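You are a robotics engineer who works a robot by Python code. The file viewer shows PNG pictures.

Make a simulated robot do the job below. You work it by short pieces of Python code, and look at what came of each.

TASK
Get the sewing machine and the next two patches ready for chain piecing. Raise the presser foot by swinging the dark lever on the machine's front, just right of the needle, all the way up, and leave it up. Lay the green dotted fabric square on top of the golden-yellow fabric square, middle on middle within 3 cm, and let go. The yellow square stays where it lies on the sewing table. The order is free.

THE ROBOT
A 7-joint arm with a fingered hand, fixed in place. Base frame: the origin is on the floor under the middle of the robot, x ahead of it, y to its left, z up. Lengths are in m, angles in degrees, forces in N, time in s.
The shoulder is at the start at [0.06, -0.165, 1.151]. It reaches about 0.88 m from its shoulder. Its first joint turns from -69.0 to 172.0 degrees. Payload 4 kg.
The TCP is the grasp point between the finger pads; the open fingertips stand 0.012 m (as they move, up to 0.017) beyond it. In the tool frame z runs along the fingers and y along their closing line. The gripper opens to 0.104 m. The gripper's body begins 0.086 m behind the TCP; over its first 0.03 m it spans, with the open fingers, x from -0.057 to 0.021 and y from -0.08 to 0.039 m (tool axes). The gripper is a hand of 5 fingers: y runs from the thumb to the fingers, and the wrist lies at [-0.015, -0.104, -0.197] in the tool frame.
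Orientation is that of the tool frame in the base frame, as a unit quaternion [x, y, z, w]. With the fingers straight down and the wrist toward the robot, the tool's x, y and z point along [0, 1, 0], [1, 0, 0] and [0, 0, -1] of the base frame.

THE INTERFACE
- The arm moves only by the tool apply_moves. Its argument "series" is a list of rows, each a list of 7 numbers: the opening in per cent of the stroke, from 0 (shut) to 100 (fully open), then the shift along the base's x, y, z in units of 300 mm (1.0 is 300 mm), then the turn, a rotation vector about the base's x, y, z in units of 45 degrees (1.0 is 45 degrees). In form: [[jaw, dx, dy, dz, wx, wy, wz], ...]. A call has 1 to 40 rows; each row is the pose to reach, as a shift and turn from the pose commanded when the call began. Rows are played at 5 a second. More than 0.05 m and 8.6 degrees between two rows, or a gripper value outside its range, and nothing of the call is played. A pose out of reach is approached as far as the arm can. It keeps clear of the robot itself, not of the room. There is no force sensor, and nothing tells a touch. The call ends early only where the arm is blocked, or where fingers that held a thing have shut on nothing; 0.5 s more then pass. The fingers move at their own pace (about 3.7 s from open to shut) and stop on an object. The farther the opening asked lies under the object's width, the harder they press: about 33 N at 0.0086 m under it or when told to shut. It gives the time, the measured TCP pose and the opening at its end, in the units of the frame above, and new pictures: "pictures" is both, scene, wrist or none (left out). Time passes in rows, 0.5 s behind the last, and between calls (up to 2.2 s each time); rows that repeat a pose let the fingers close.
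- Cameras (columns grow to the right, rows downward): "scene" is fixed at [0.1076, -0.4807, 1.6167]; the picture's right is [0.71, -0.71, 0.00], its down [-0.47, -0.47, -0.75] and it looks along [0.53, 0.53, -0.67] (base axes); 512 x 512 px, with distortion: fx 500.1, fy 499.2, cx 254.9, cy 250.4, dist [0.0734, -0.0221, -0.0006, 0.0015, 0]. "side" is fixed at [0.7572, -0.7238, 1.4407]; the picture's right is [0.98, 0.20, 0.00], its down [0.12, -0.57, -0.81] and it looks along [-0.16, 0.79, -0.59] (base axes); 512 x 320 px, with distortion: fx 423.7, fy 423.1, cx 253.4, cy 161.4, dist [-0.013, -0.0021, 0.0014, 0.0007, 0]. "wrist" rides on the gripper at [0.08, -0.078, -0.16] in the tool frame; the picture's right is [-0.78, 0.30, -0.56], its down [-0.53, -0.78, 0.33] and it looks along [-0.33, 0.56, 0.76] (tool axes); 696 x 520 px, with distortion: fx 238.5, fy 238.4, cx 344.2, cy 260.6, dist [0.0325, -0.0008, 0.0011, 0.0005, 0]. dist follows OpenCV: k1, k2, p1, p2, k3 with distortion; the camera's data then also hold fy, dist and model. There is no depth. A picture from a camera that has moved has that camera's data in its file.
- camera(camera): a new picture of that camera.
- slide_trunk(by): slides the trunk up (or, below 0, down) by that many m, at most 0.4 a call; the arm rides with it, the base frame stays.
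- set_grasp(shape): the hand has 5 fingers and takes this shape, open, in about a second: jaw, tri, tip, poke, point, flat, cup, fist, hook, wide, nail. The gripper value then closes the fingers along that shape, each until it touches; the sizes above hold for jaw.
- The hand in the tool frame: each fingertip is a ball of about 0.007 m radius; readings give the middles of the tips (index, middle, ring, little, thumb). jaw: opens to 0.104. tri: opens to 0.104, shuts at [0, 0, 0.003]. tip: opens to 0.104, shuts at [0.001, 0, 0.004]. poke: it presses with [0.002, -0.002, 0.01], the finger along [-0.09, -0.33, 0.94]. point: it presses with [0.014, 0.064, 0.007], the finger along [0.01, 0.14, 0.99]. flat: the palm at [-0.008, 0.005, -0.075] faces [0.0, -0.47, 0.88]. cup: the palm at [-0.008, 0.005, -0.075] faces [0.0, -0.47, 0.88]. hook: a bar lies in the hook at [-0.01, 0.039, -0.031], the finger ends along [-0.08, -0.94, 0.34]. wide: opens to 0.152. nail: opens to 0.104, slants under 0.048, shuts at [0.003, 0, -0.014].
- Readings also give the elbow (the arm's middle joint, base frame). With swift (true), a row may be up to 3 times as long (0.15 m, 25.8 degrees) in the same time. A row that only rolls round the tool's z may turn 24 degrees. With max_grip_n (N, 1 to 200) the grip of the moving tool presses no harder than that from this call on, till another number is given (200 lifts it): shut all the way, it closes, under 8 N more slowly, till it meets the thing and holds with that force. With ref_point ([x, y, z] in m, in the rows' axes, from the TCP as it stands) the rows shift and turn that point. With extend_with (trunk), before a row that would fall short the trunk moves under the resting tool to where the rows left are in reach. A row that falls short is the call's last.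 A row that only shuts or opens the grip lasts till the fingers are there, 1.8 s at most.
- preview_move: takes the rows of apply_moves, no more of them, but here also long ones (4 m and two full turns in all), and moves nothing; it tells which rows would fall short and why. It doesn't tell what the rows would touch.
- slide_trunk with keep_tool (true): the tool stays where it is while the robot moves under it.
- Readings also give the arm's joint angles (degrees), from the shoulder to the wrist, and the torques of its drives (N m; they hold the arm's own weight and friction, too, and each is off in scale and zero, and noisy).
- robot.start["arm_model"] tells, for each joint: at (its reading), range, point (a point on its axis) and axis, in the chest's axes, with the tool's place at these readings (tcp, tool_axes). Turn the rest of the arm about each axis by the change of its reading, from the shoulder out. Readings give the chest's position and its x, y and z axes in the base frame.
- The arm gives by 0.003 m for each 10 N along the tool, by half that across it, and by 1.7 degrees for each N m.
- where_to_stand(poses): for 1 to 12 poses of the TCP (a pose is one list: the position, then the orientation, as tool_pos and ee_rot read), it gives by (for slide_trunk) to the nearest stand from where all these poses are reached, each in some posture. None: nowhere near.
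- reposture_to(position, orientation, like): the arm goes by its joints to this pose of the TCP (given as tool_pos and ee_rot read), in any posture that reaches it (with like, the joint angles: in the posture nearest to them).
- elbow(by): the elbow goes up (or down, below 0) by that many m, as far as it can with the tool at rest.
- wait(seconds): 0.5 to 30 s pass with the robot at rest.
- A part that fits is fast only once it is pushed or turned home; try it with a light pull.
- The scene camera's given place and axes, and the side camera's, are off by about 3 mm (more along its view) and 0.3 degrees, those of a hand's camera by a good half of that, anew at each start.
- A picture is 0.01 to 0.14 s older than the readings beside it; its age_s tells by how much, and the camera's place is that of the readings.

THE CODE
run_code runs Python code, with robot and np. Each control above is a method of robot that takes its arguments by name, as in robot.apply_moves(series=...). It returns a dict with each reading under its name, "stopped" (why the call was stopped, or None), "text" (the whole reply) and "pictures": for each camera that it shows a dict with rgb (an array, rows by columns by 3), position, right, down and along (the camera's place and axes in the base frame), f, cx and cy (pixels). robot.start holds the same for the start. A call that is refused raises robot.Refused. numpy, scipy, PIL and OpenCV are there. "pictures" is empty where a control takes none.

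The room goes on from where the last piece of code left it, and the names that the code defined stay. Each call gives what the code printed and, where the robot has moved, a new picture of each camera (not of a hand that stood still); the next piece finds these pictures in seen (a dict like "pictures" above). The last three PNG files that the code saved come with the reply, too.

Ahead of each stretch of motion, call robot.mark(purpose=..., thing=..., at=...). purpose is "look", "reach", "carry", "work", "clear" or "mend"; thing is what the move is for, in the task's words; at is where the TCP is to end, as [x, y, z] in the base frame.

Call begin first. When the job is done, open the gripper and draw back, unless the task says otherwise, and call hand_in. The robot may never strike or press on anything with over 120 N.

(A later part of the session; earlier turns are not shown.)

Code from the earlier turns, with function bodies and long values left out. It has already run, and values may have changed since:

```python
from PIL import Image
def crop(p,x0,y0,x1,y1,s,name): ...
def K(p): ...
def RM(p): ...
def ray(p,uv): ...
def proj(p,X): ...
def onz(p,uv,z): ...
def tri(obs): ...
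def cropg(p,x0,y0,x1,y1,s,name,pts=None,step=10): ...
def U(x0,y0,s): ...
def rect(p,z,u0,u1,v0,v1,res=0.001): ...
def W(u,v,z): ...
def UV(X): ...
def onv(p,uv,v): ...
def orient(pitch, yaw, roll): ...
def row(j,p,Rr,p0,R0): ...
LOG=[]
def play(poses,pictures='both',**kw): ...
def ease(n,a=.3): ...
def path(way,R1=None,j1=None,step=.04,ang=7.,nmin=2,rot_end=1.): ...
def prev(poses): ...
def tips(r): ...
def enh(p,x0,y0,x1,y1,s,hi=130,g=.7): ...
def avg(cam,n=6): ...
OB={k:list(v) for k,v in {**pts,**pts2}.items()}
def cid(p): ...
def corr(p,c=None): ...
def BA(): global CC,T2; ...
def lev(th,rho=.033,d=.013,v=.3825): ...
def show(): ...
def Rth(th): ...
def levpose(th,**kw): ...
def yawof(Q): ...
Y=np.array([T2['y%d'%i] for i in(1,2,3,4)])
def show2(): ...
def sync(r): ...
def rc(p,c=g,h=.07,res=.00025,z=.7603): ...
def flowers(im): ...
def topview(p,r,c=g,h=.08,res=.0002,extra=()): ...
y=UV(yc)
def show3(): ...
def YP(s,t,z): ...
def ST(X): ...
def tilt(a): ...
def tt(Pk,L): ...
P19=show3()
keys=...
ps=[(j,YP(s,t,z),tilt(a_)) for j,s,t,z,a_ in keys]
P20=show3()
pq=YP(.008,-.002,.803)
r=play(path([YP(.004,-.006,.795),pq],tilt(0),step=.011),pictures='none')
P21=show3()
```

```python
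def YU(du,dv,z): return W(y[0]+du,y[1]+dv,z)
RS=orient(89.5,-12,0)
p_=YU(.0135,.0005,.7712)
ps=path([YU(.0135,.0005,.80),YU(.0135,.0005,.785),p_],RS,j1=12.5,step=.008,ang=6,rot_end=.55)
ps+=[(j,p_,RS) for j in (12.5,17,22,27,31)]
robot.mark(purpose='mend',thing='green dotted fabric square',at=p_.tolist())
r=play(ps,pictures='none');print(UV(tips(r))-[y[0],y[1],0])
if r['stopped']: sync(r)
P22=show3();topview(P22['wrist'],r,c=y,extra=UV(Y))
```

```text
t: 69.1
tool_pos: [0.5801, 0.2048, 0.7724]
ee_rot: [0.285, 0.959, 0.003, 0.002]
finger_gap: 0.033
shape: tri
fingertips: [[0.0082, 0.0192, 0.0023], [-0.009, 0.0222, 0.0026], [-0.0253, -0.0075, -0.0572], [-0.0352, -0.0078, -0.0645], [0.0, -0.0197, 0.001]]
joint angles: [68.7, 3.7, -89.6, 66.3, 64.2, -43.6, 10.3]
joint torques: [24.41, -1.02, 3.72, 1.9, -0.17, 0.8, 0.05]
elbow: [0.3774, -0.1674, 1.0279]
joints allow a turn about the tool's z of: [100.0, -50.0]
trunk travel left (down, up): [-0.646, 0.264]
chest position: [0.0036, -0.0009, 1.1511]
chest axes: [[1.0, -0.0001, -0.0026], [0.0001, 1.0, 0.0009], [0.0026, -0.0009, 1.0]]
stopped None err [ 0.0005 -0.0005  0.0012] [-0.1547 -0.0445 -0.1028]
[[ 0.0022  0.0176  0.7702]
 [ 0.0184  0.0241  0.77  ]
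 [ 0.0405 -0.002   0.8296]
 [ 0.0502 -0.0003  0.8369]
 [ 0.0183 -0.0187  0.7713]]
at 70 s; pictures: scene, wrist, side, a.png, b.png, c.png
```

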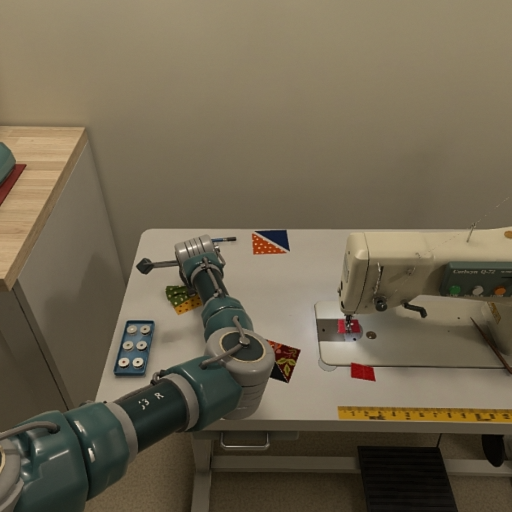

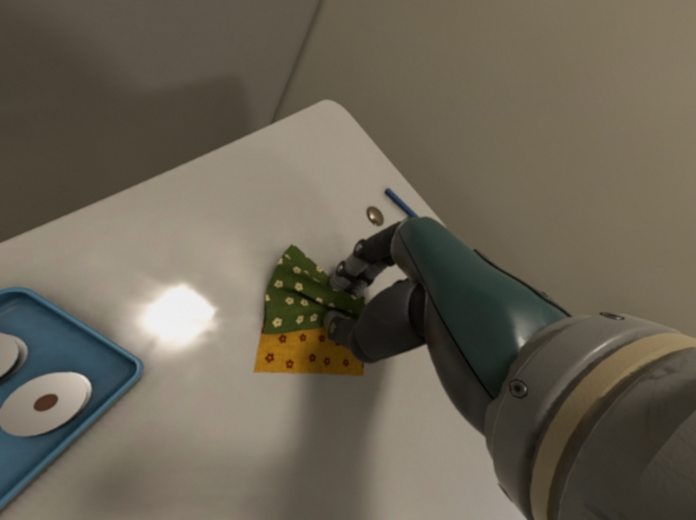

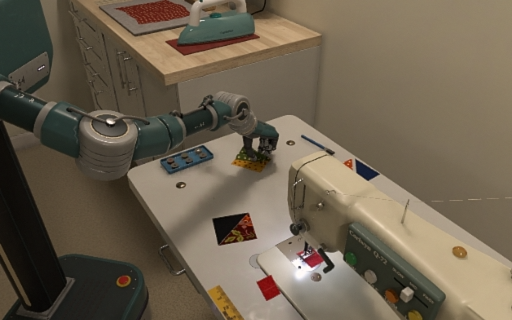

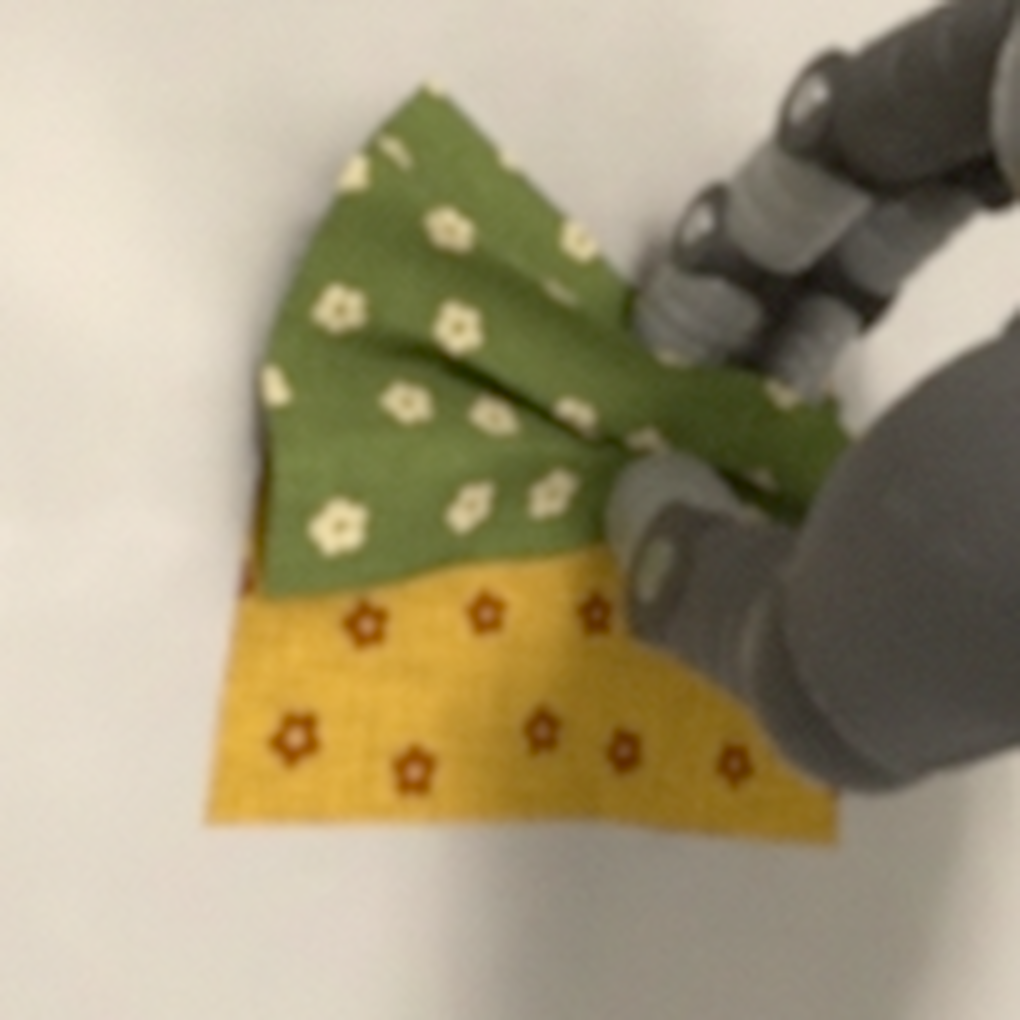

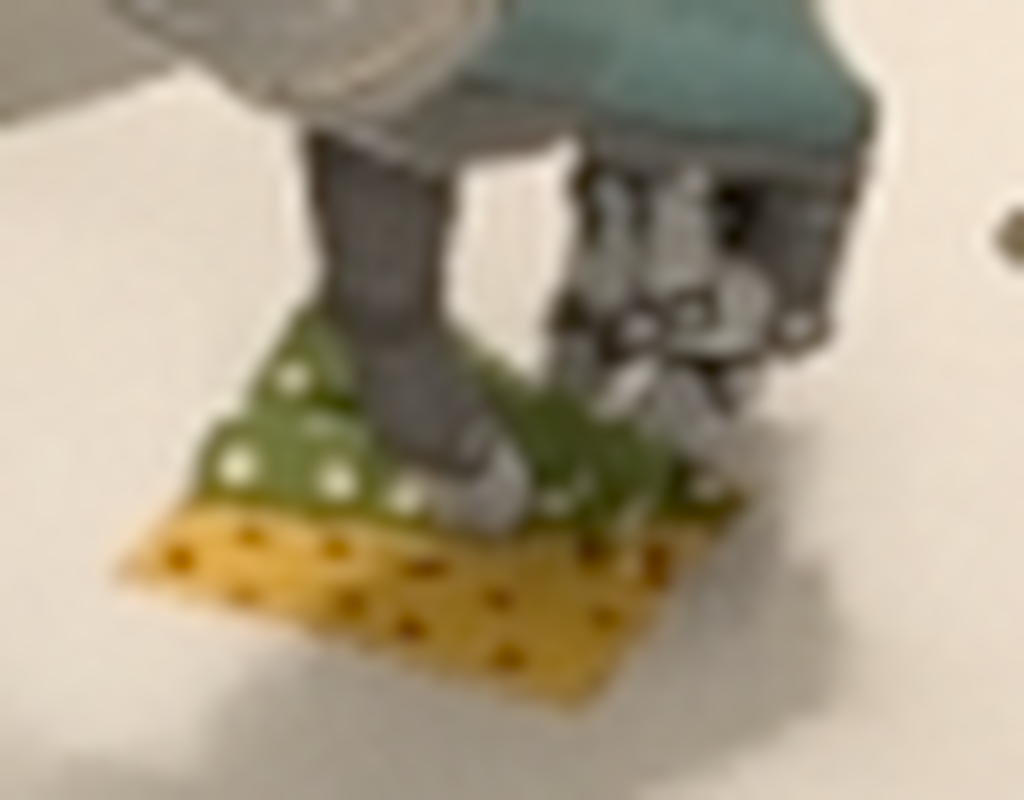

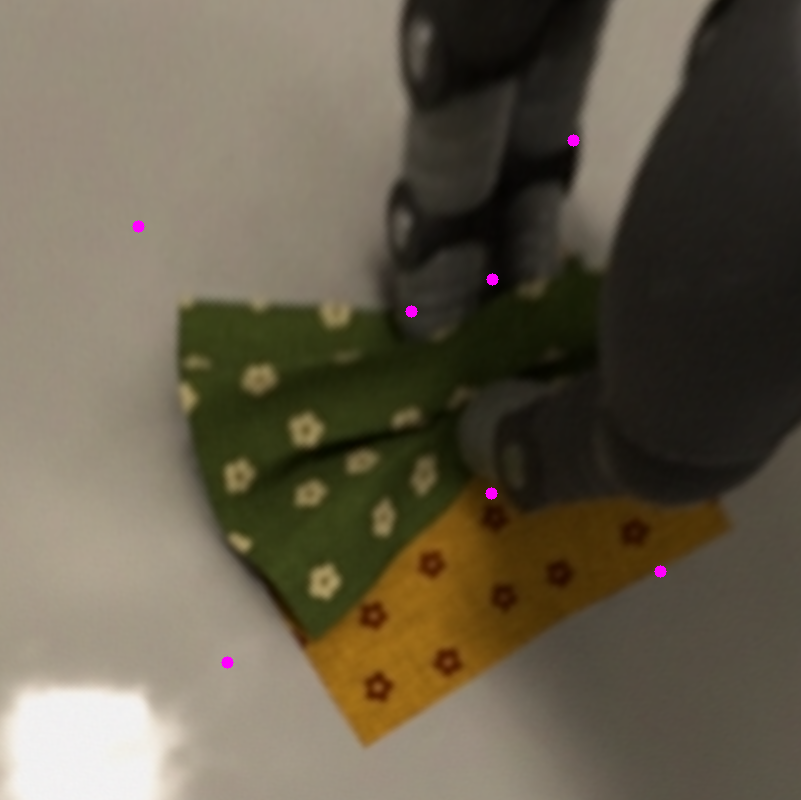

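```python
q=robot.camera(camera='wrist');print(q['text'])
w=corr(q['pictures']['wrist'])
rr=q if 'fingertips' in q else r
cropg(w,240,225,400,385,6,'a.png',pts=list(tips(rr)[[0,1,4]]),step=20)
cropg(corr(P21['wrist']),240,225,400,385,6,'c.png',pts=list(tips(LOG[-2])[[0,1,4]]),step=20)
Image.fromarray(enh(avg('scene',3),155,272,215,322,16,hi=170,g=.6)).save('b.png')
```

```text
taken
at 70 s; pictures: a.png, c.png, b.png
```

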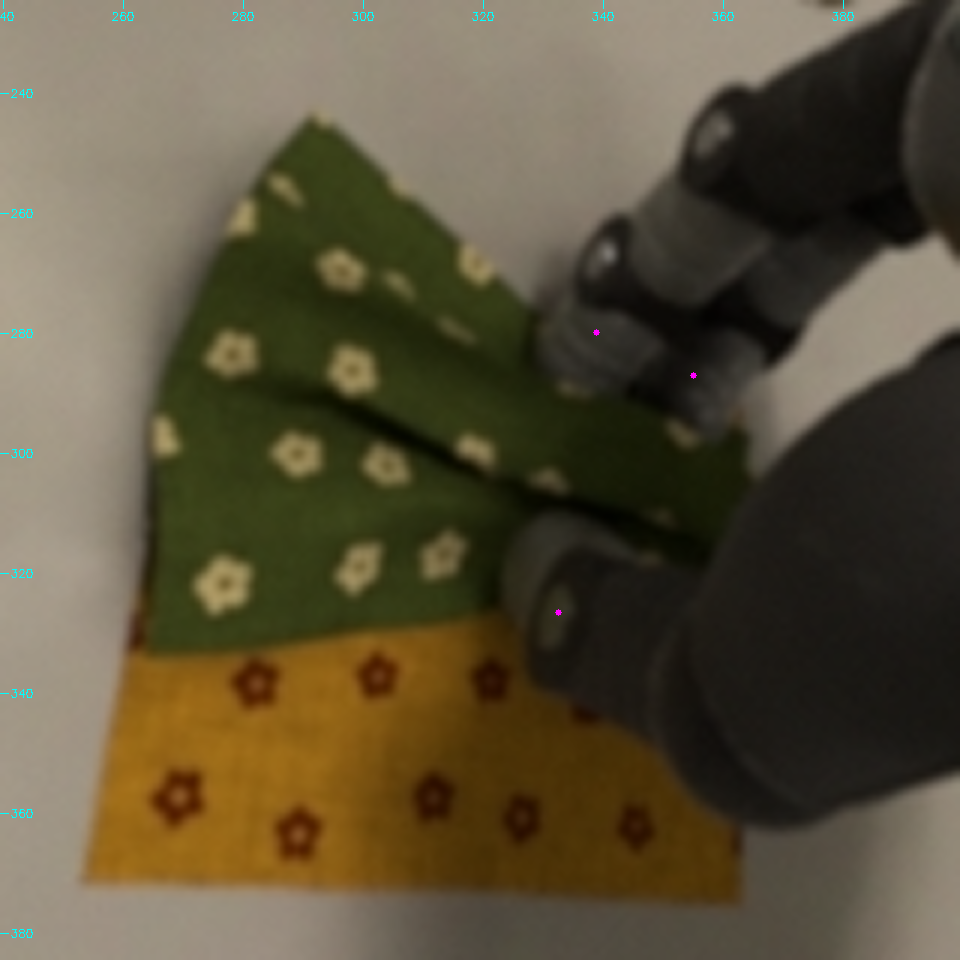

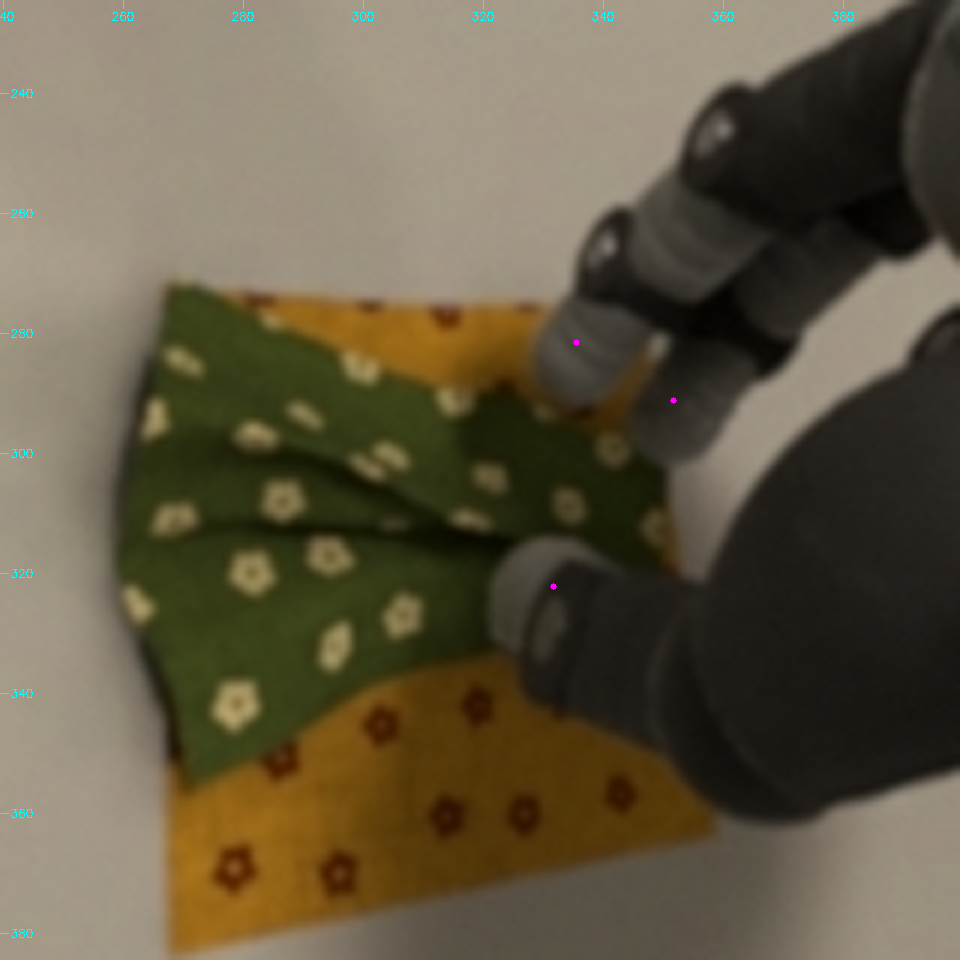

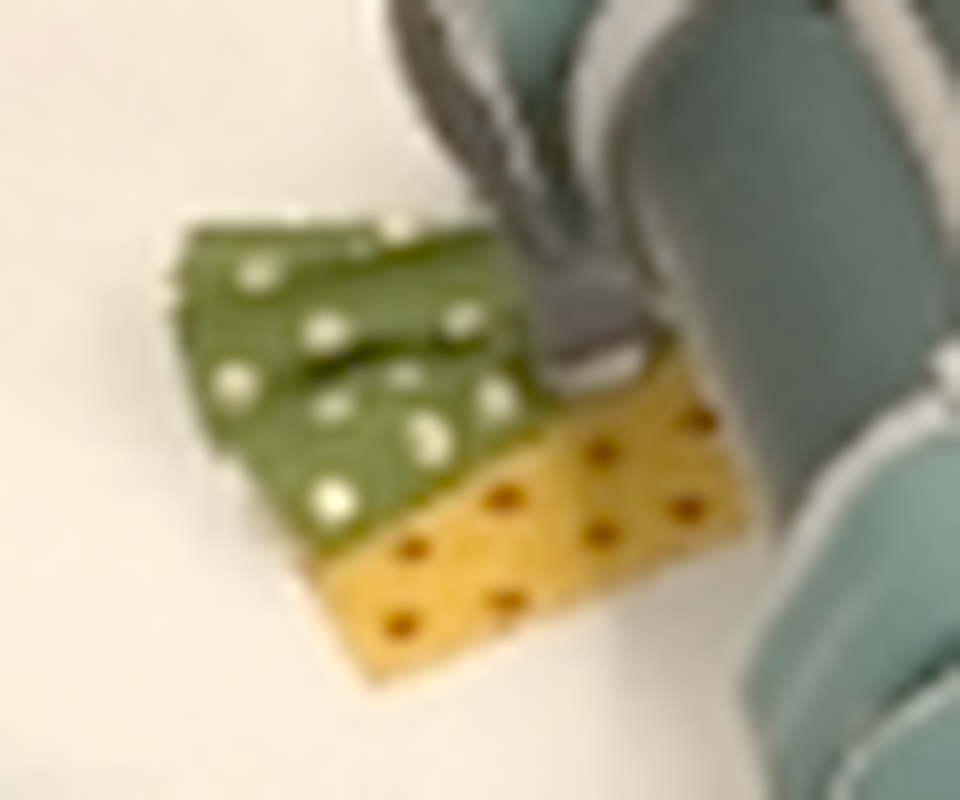

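```python
pq=YU(.0135,.0005,.815)
ps=path([pq],step=.013);ps=[(31 if i<1 else min(60,31+7*i),p,Rr) for i,(j,p,Rr) in enumerate(ps)]
robot.mark(purpose='mend',thing='green dotted fabric square',at=pq.tolist())
r=play(ps,pictures='none');print(UV(tips(r))-[y[0],y[1],0])
if r['stopped']: sync(r)
P23=show3();topview(P23['wrist'],r,c=y,extra=UV(Y))
```

```text
t: 71.4
tool_pos: [0.5804, 0.206, 0.8137]
ee_rot: [0.285, 0.958, 0.005, 0.002]
finger_gap: 0.0585
shape: tri
fingertips: [[0.0091, 0.0375, 0.0037], [-0.009, 0.0367, 0.0043], [-0.025, -0.0075, -0.0561], [-0.0369, -0.008, -0.0624], [0.0002, -0.0376, 0.0024]]
joint angles: [72.5, 5.0, -88.6, 70.4, 65.7, -47.1, 12.5]
joint torques: [26.5, -1.49, 4.66, 2.0, -0.11, 0.92, 0.03]
elbow: [0.386, -0.1736, 1.0486]
joints allow a turn about the tool's z of: [100.0, -60.0]
trunk travel left (down, up): [-0.646, 0.264]
chest position: [0.0039, -0.0014, 1.1523]
chest axes: [[1.0, 0.0, -0.0032], [0.0, 1.0, 0.0007], [0.0032, -0.0007, 1.0]]
stopped None err [ 0.0008  0.0007 -0.0013] [ 0.0655 -0.1099 -0.1352]
[[-0.003   0.0365  0.8104]
 [ 0.0148  0.0394  0.8098]
 [ 0.0397 -0.0012  0.8697]
 [ 0.0514  0.0007  0.876 ]
 [ 0.0211 -0.0352  0.8109]]
at 71 s; pictures: scene, wrist, side, a.png, b.png, c.png
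```

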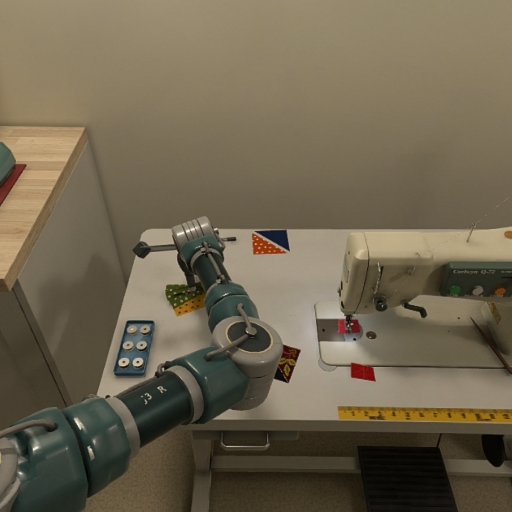

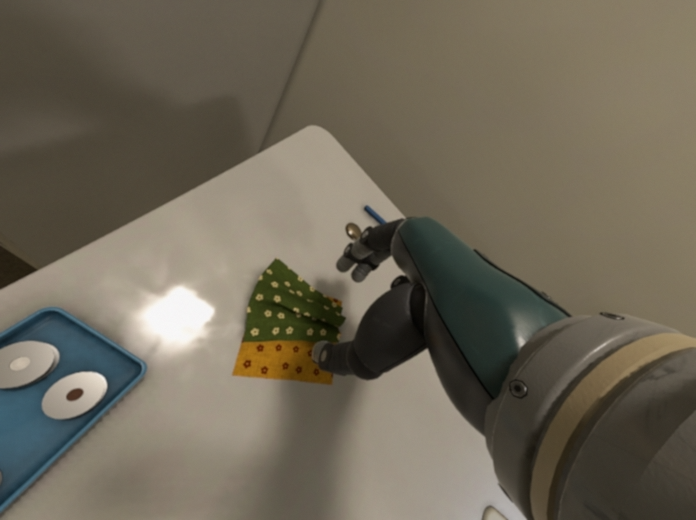

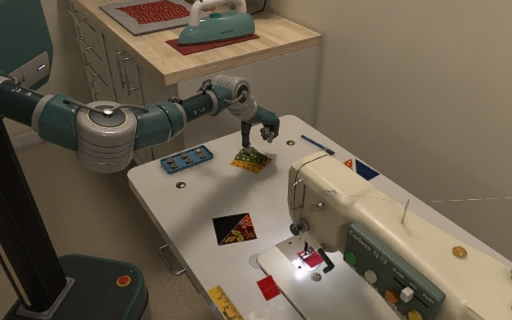

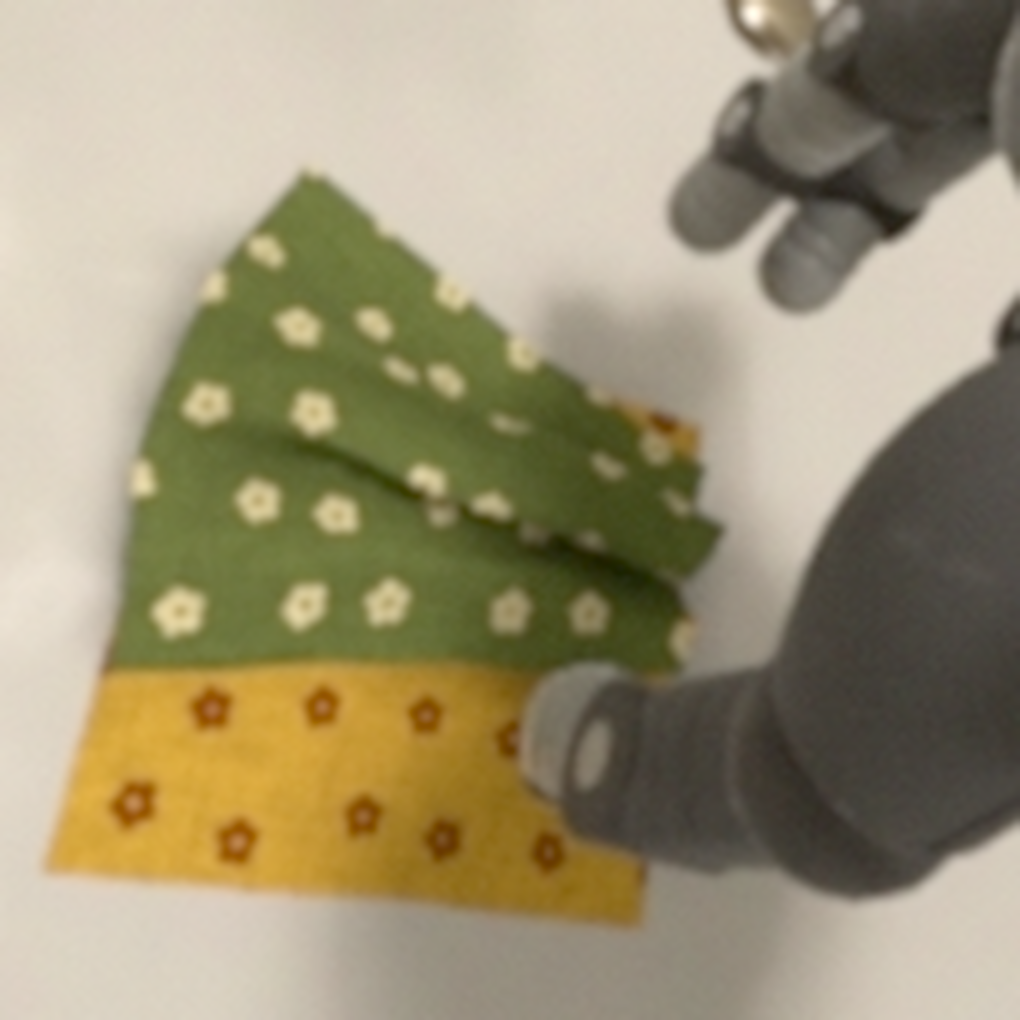

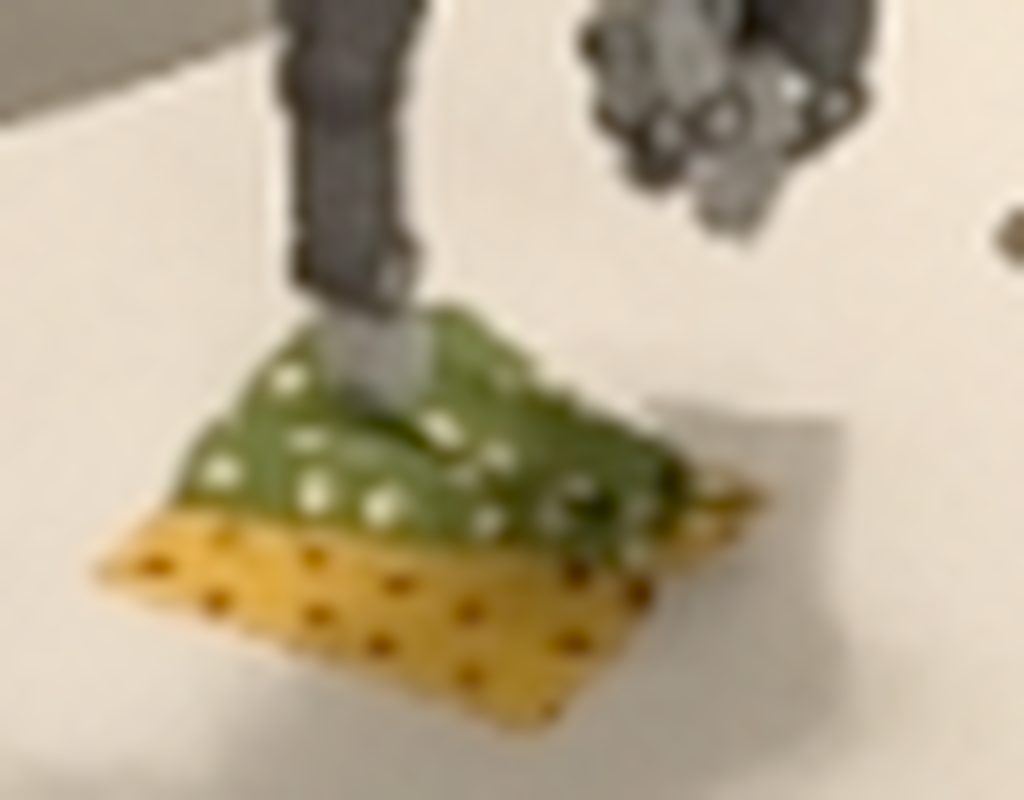

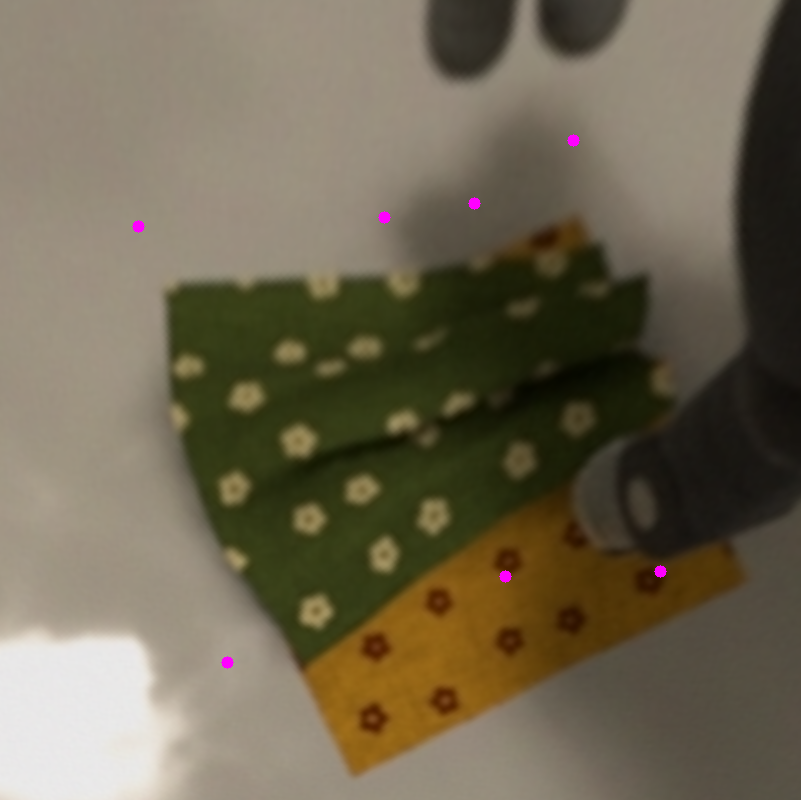

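```python
RS=orient(89.9,-17,0)
p_=YU(.0228,.0052,.7724)
pa=YU(.0228,.0052,.797)
ps=path([YU(.0228,.0052,.815),pa],RS,step=.005,ang=6)
n=len(ps);ps=[(max(18,59-7*(i+1)),p,Rr) for i,(j,p,Rr) in enumerate(ps)];print(n)
ps+=[(18,YU(.0228,.0052,z),RS) for z in (.792,.786,.780,.775)]
ps+=[(j,p_,RS) for j in (18,23,28,33,38,42)]
robot.mark(purpose='mend',thing='green dotted fabric square',at=p_.tolist())
r=play(ps,pictures='none');print(UV(tips(r))-[y[0],y[1],0])
if r['stopped']: sync(r)
P24=show3();topview(P24['wrist'],r,c=y,extra=UV(Y))
```

```text
7
t: 75.8
tool_pos: [0.5905, 0.2008, 0.7722]
ee_rot: [0.242, 0.97, 0.001, 0.001]
finger_gap: 0.0434
shape: tri
fingertips: [[0.0079, 0.0258, 0.0038], [-0.0075, 0.0289, 0.003], [-0.025, -0.0075, -0.0561], [-0.0364, -0.0077, -0.0624], [-0.0004, -0.0279, 0.0019]]
joint angles: [68.5, 2.7, -87.8, 61.6, 71.8, -43.7, -2.6]
joint torques: [24.49, -1.91, 3.39, 1.58, 0.0, 0.61, -0.02]
elbow: [0.3752, -0.1615, 1.0263]
joints allow a turn about the tool's z of: [100.0, -40.0]
trunk travel left (down, up): [-0.646, 0.264]
chest position: [0.0034, -0.0016, 1.1523]
chest axes: [[1.0, 0.0, -0.0028], [0.0, 1.0, 0.0008], [0.0028, -0.0008, 1.0]]
stopped None err [ 0.001  -0.0012 -0.0002] [-0.0048 -0.092  -0.017 ]
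[[ 0.0093  0.0274  0.7685]
 [ 0.0231  0.0349  0.7693]
 [ 0.0505  0.005   0.8283]
 [ 0.0614  0.0081  0.8346]
 [ 0.0329 -0.0215  0.7702]]
at 76 s; pictures: scene, wrist, side, a.png, b.png, c.png
```

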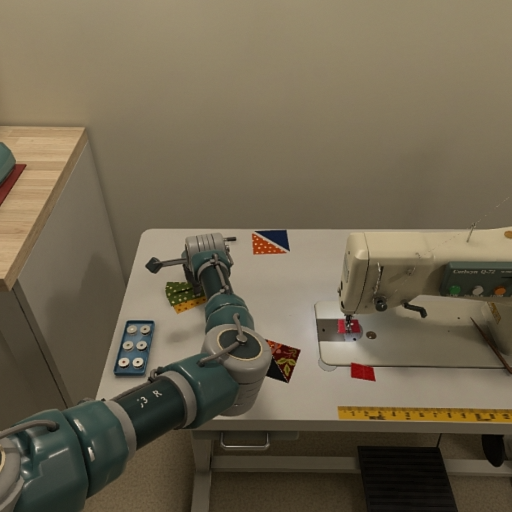

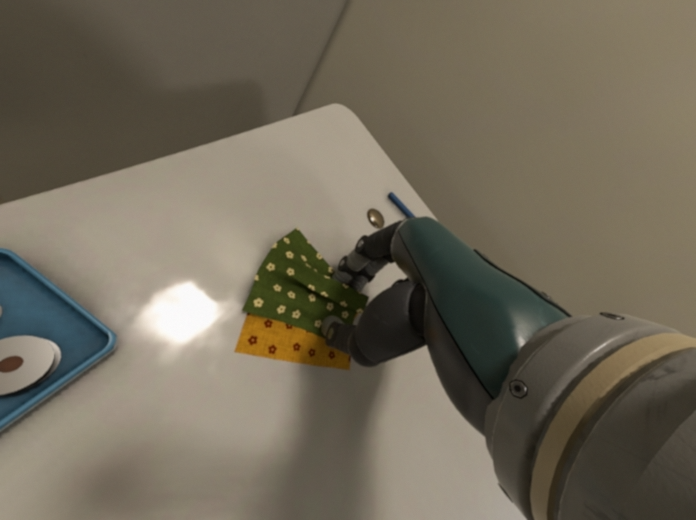

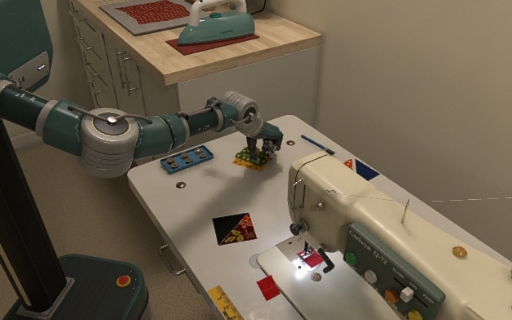

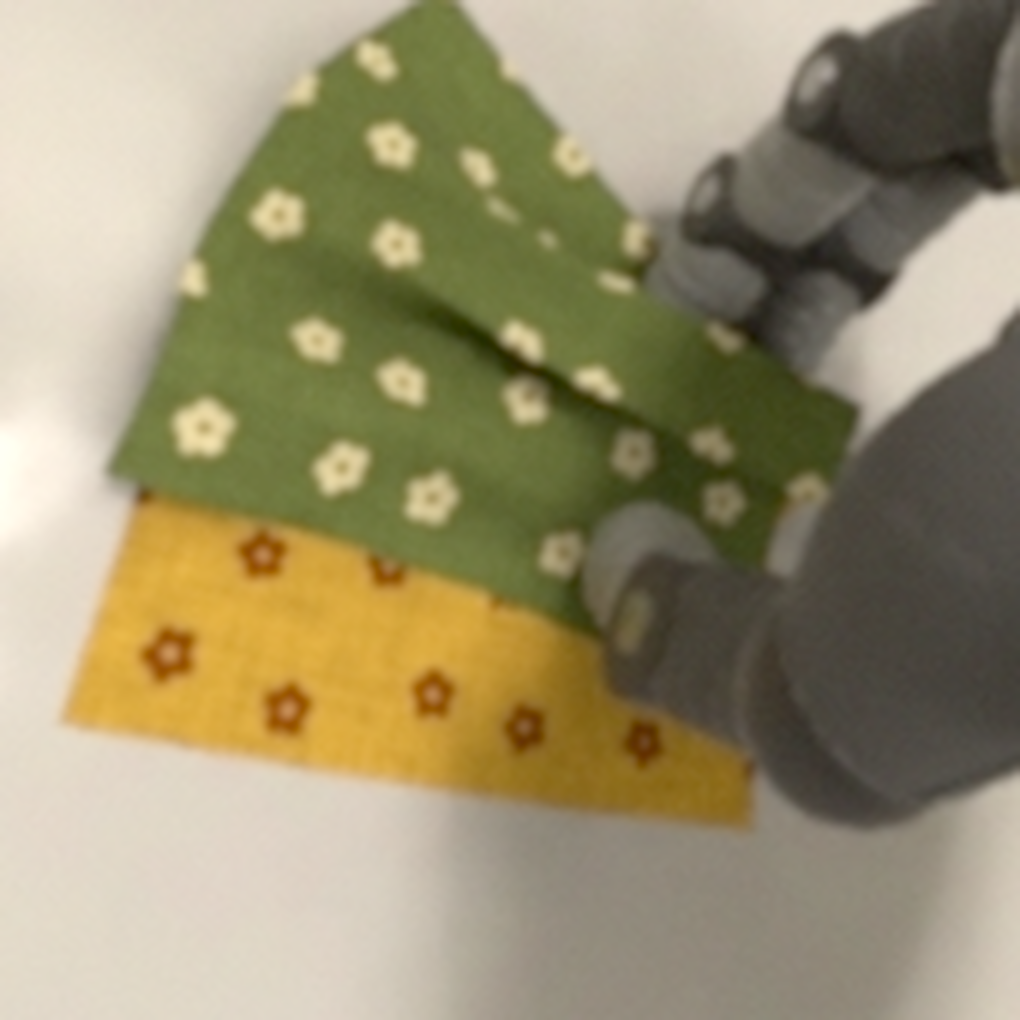

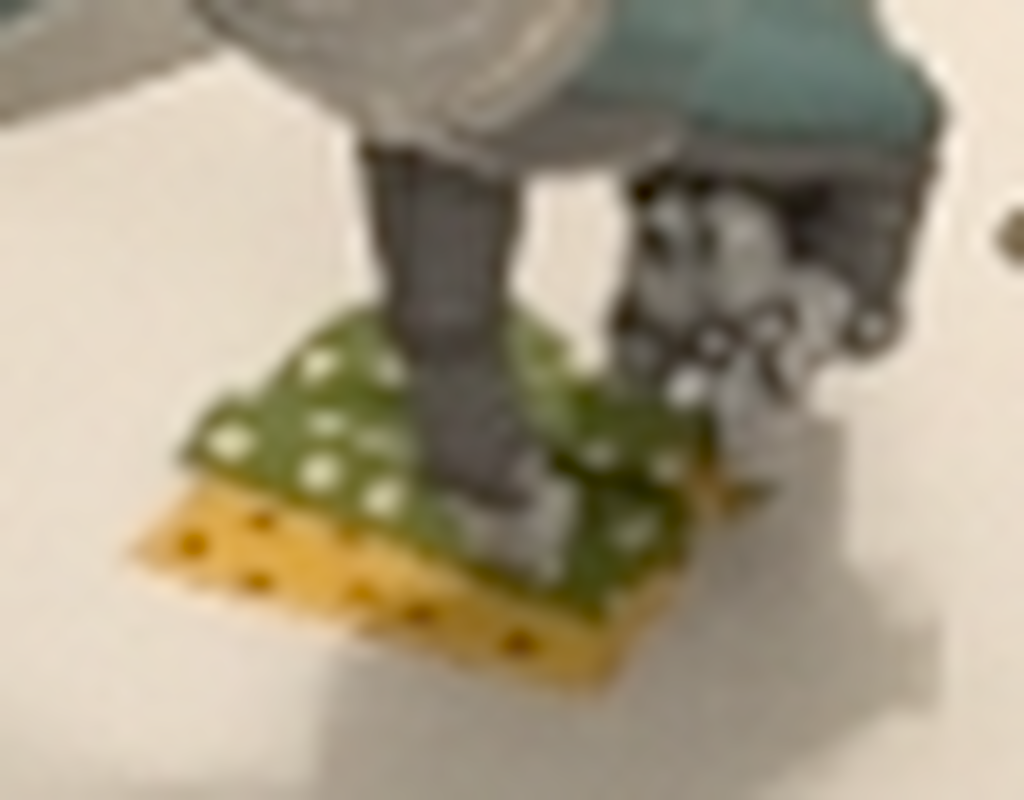

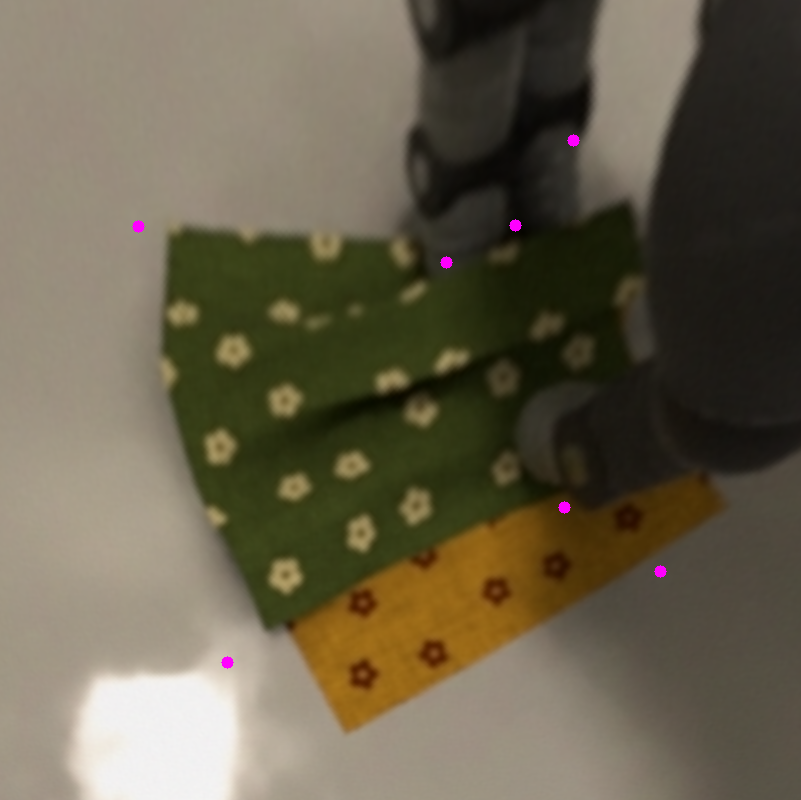

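```python
ps=[]
js=[46,49.5,53,56.5,60,63.5]
for i,j in enumerate(js):
    k=[0.05,.22,.45,.68,.9,1][i]
    ps.append((j,YU(.0228-.004*k,.0052+.007*k,.7724),orient(89.9,-17+16*k,0)))
for j,z in [(67,.778),(70.5,.790),(74,.804),(77.5,.815),(81,.820)]:
    ps.append((j,YU(.0188,.0122,z),orient(89.9,-1,0)))
robot.mark(purpose='mend',thing='green dotted fabric square',at=ps[-1][1].tolist())
r=play(ps,pictures='none');print(UV(tips(r))-[y[0],y[1],0])
if r['stopped']: sync(r)
P25=show3();topview(P25['wrist'],r,c=y,extra=UV(Y))
```

```text
t: 78.9
tool_pos: [0.5918, 0.2095, 0.8183]
ee_rot: [0.373, 0.928, 0.0, -0.001]
finger_gap: 0.0829
shape: tri
fingertips: [[0.0094, 0.0488, 0.0047], [-0.0093, 0.0497, 0.005], [-0.025, -0.0075, -0.0561], [-0.0364, -0.0077, -0.0624], [0.0006, -0.0502, 0.0034]]
joint angles: [73.6, 2.9, -89.3, 69.6, 58.0, -50.3, 27.9]
joint torques: [27.46, -0.68, 4.73, 1.93, -0.18, 0.73, 0.08]
elbow: [0.3862, -0.1614, 1.0558]
joints allow a turn about the tool's z of: [80.0, -60.0]
trunk travel left (down, up): [-0.646, 0.264]
chest position: [0.0047, -0.0003, 1.1513]
chest axes: [[1.0, 0.0, -0.0031], [0.0, 1.0, 0.0006], [0.0031, -0.0006, 1.0]]
stopped None err [ 0.0002 -0.0003 -0.0017] [-0.0291  0.1756  0.2058]
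[[ 0.0087  0.0607  0.8136]
 [ 0.0274  0.062   0.8132]
 [ 0.0444  0.0052  0.8744]
 [ 0.0558  0.0052  0.8806]
 [ 0.0196 -0.0381  0.8149]]
at 79 s; pictures: scene, wrist, side, a.png, b.png, c.png
```

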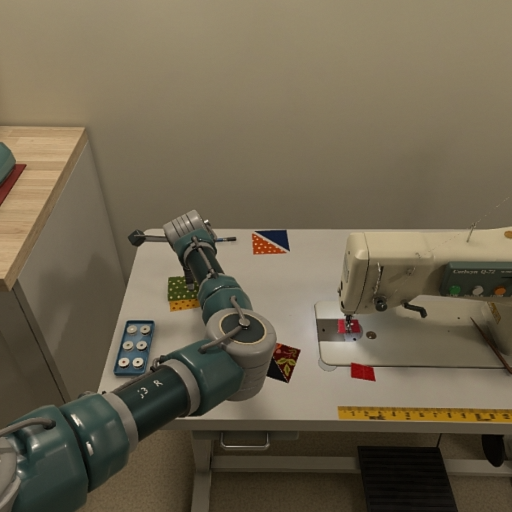

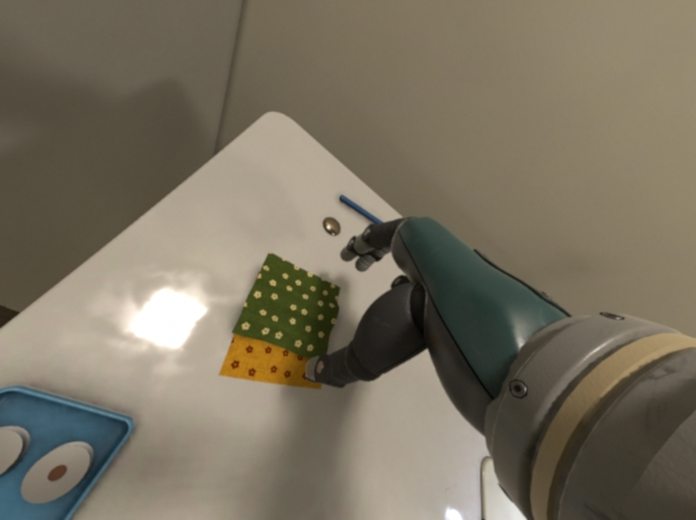

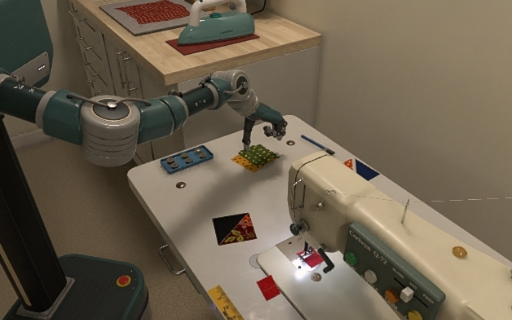

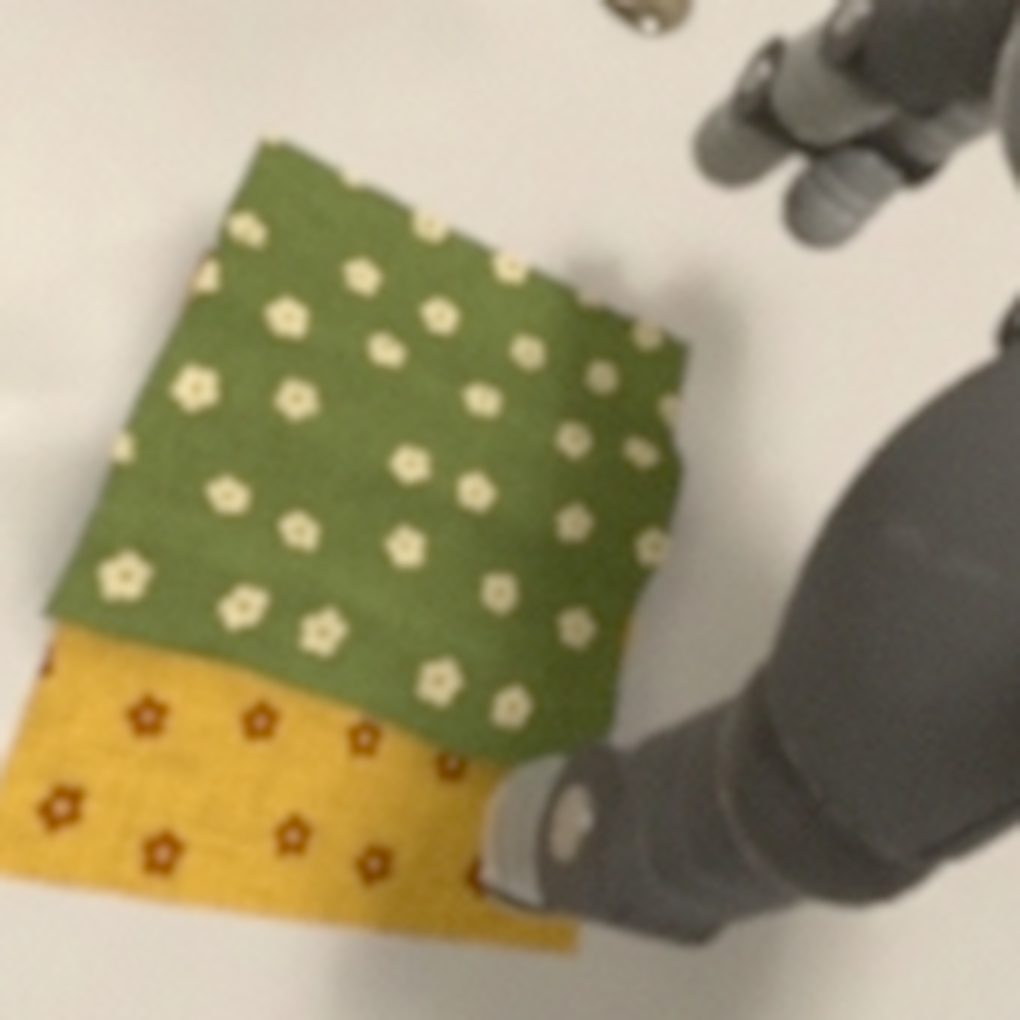

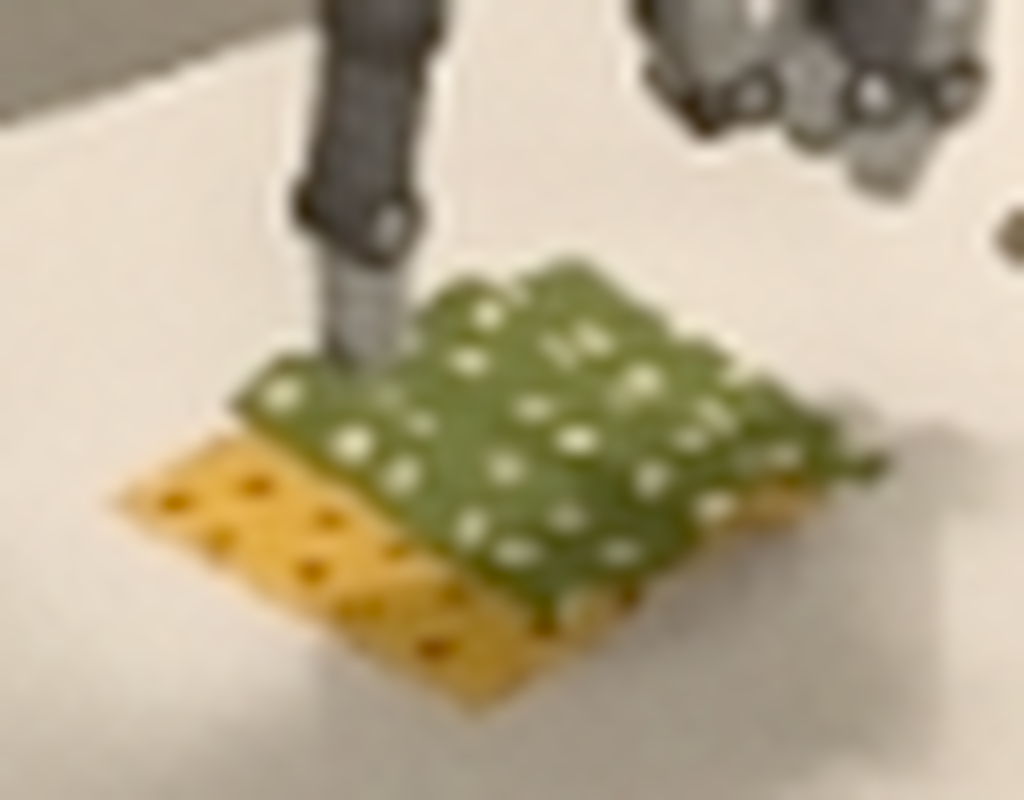

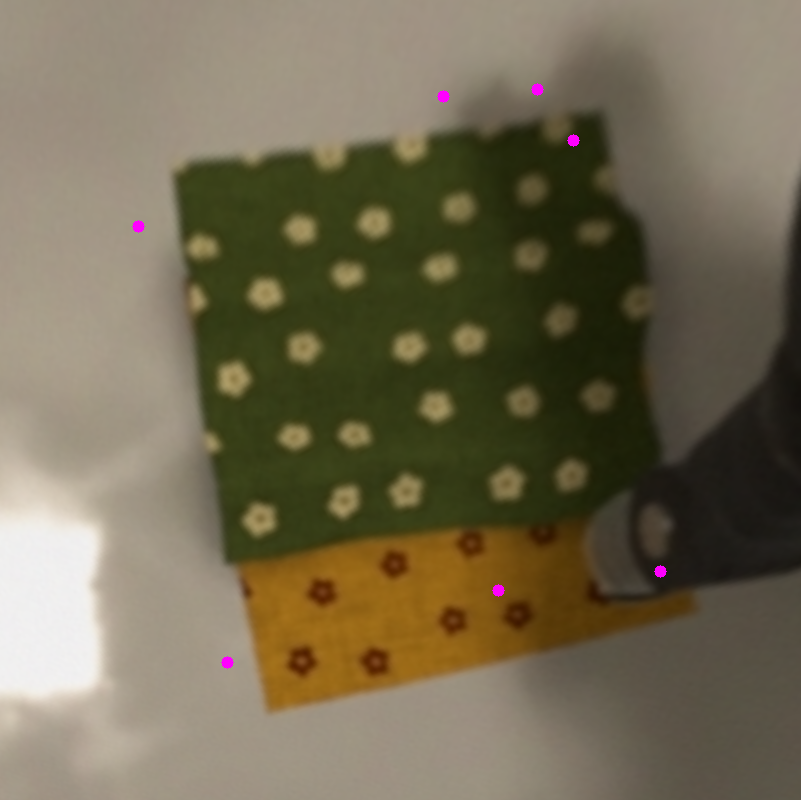

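```python
a=U(225,230,6);b=U(224,128,16)
w=corr(P25['wrist']);s_=corr(P25['side'])
def D(X): return ((UV(X)-[y[0],y[1],.760])*1000).round(1)
L=[('7,8',(125,576),(283,393)),('25,9',(243,607),(353,443)),('37,9',(322,632),(402,473)),('57,9',(438,680),(471,527)),('70,9',(511,707),(515,551)),('46,27',(406,546),(506,467)),('41,41',(410,464),(535,408)),('53,41',(476,492),(576,439)),('21,44',(296,398),(469,360)),('14,56',(287,316),(488,314)),('70,40',(574,522),(651,479)),('g1',(268,132),(575,252)),('g2',(690,345),(895,467)),('g4',(42,613),(225,405))]
for n,qa,qb in L:
    X,e=tri([(w,a(*qa)),(s_,b(*qb))]);print(n,D(X),np.abs(e).max().round(2))
print('g3',D(onz(s_,b(555,640),.763)))
yc_=[D(onz(s_,b(*q),.7605)) for q in((105,502),(475,718),(832,497))];print('y4,y3,y2 side',yc_,'mid',(yc_[0]+yc_[2])/2)
print('y4,y3 wrist',D(onz(w,(219,374.5),.7605)),D(onz(w,a(578,956),.7605)),D(onz(w,a(203,255),.7605)))
print('orig by side',[D(onz(s_,OB['y%d'%i][1][1],.7605)) for i in(1,2,3,4)])
Image.fromarray(enh(avg('side',4),226,138,284,178,18,hi=170,g=.6)).save('b.png')
```

```text
7,8 [-29.  -25.    6.8] 0.09
25,9 [-12.2 -21.2   4.6] 0.03
37,9 [ -0.1 -19.2   4.6] 0.11
57,9 [ 19.4 -17.6   4.5] 0.01
70,9 [ 31.4 -16.6   6.4] 0.01
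46,27 [ 6.2 -1.9  2.8] 0.07
41,41 [-0.3  8.1  7.4] 0.18
53,41 [11.4  9.4  7.6] 0.02
21,44 [-20.6   8.6   6. ] 0.04
14,56 [-28.4  18.2   8. ] 0.19
70,40 [28.7 13.2  8.1] 0.05
g1 [-45.2  47.2   0.5] 0.12
g2 [40.  57.4  0.5] 0.23
g4 [-35.4 -33.1   3.6] 0.1
g3 [ 52.  -22.4   3. ]
y4,y3,y2 side [array([-25.8, -63. ,   0.5]), array([ 59.7, -43.4,   0.5]), array([41.6, 42. ,  0.5])] mid [  7.9 -10.5   0.5]
y4,y3 wrist [-26.1 -62.2   0.5] [ 59.6 -42.3   0.5] [-43.2  23.    0.5]
orig by side [array([-53.1,  34.8,   0.5]), array([34.3, 52. ,  0.5]), array([ 53.8, -35.7,   0.5]), array([-33.9, -52.7,   0.5])]
at 79 s; pictures: b.png
```

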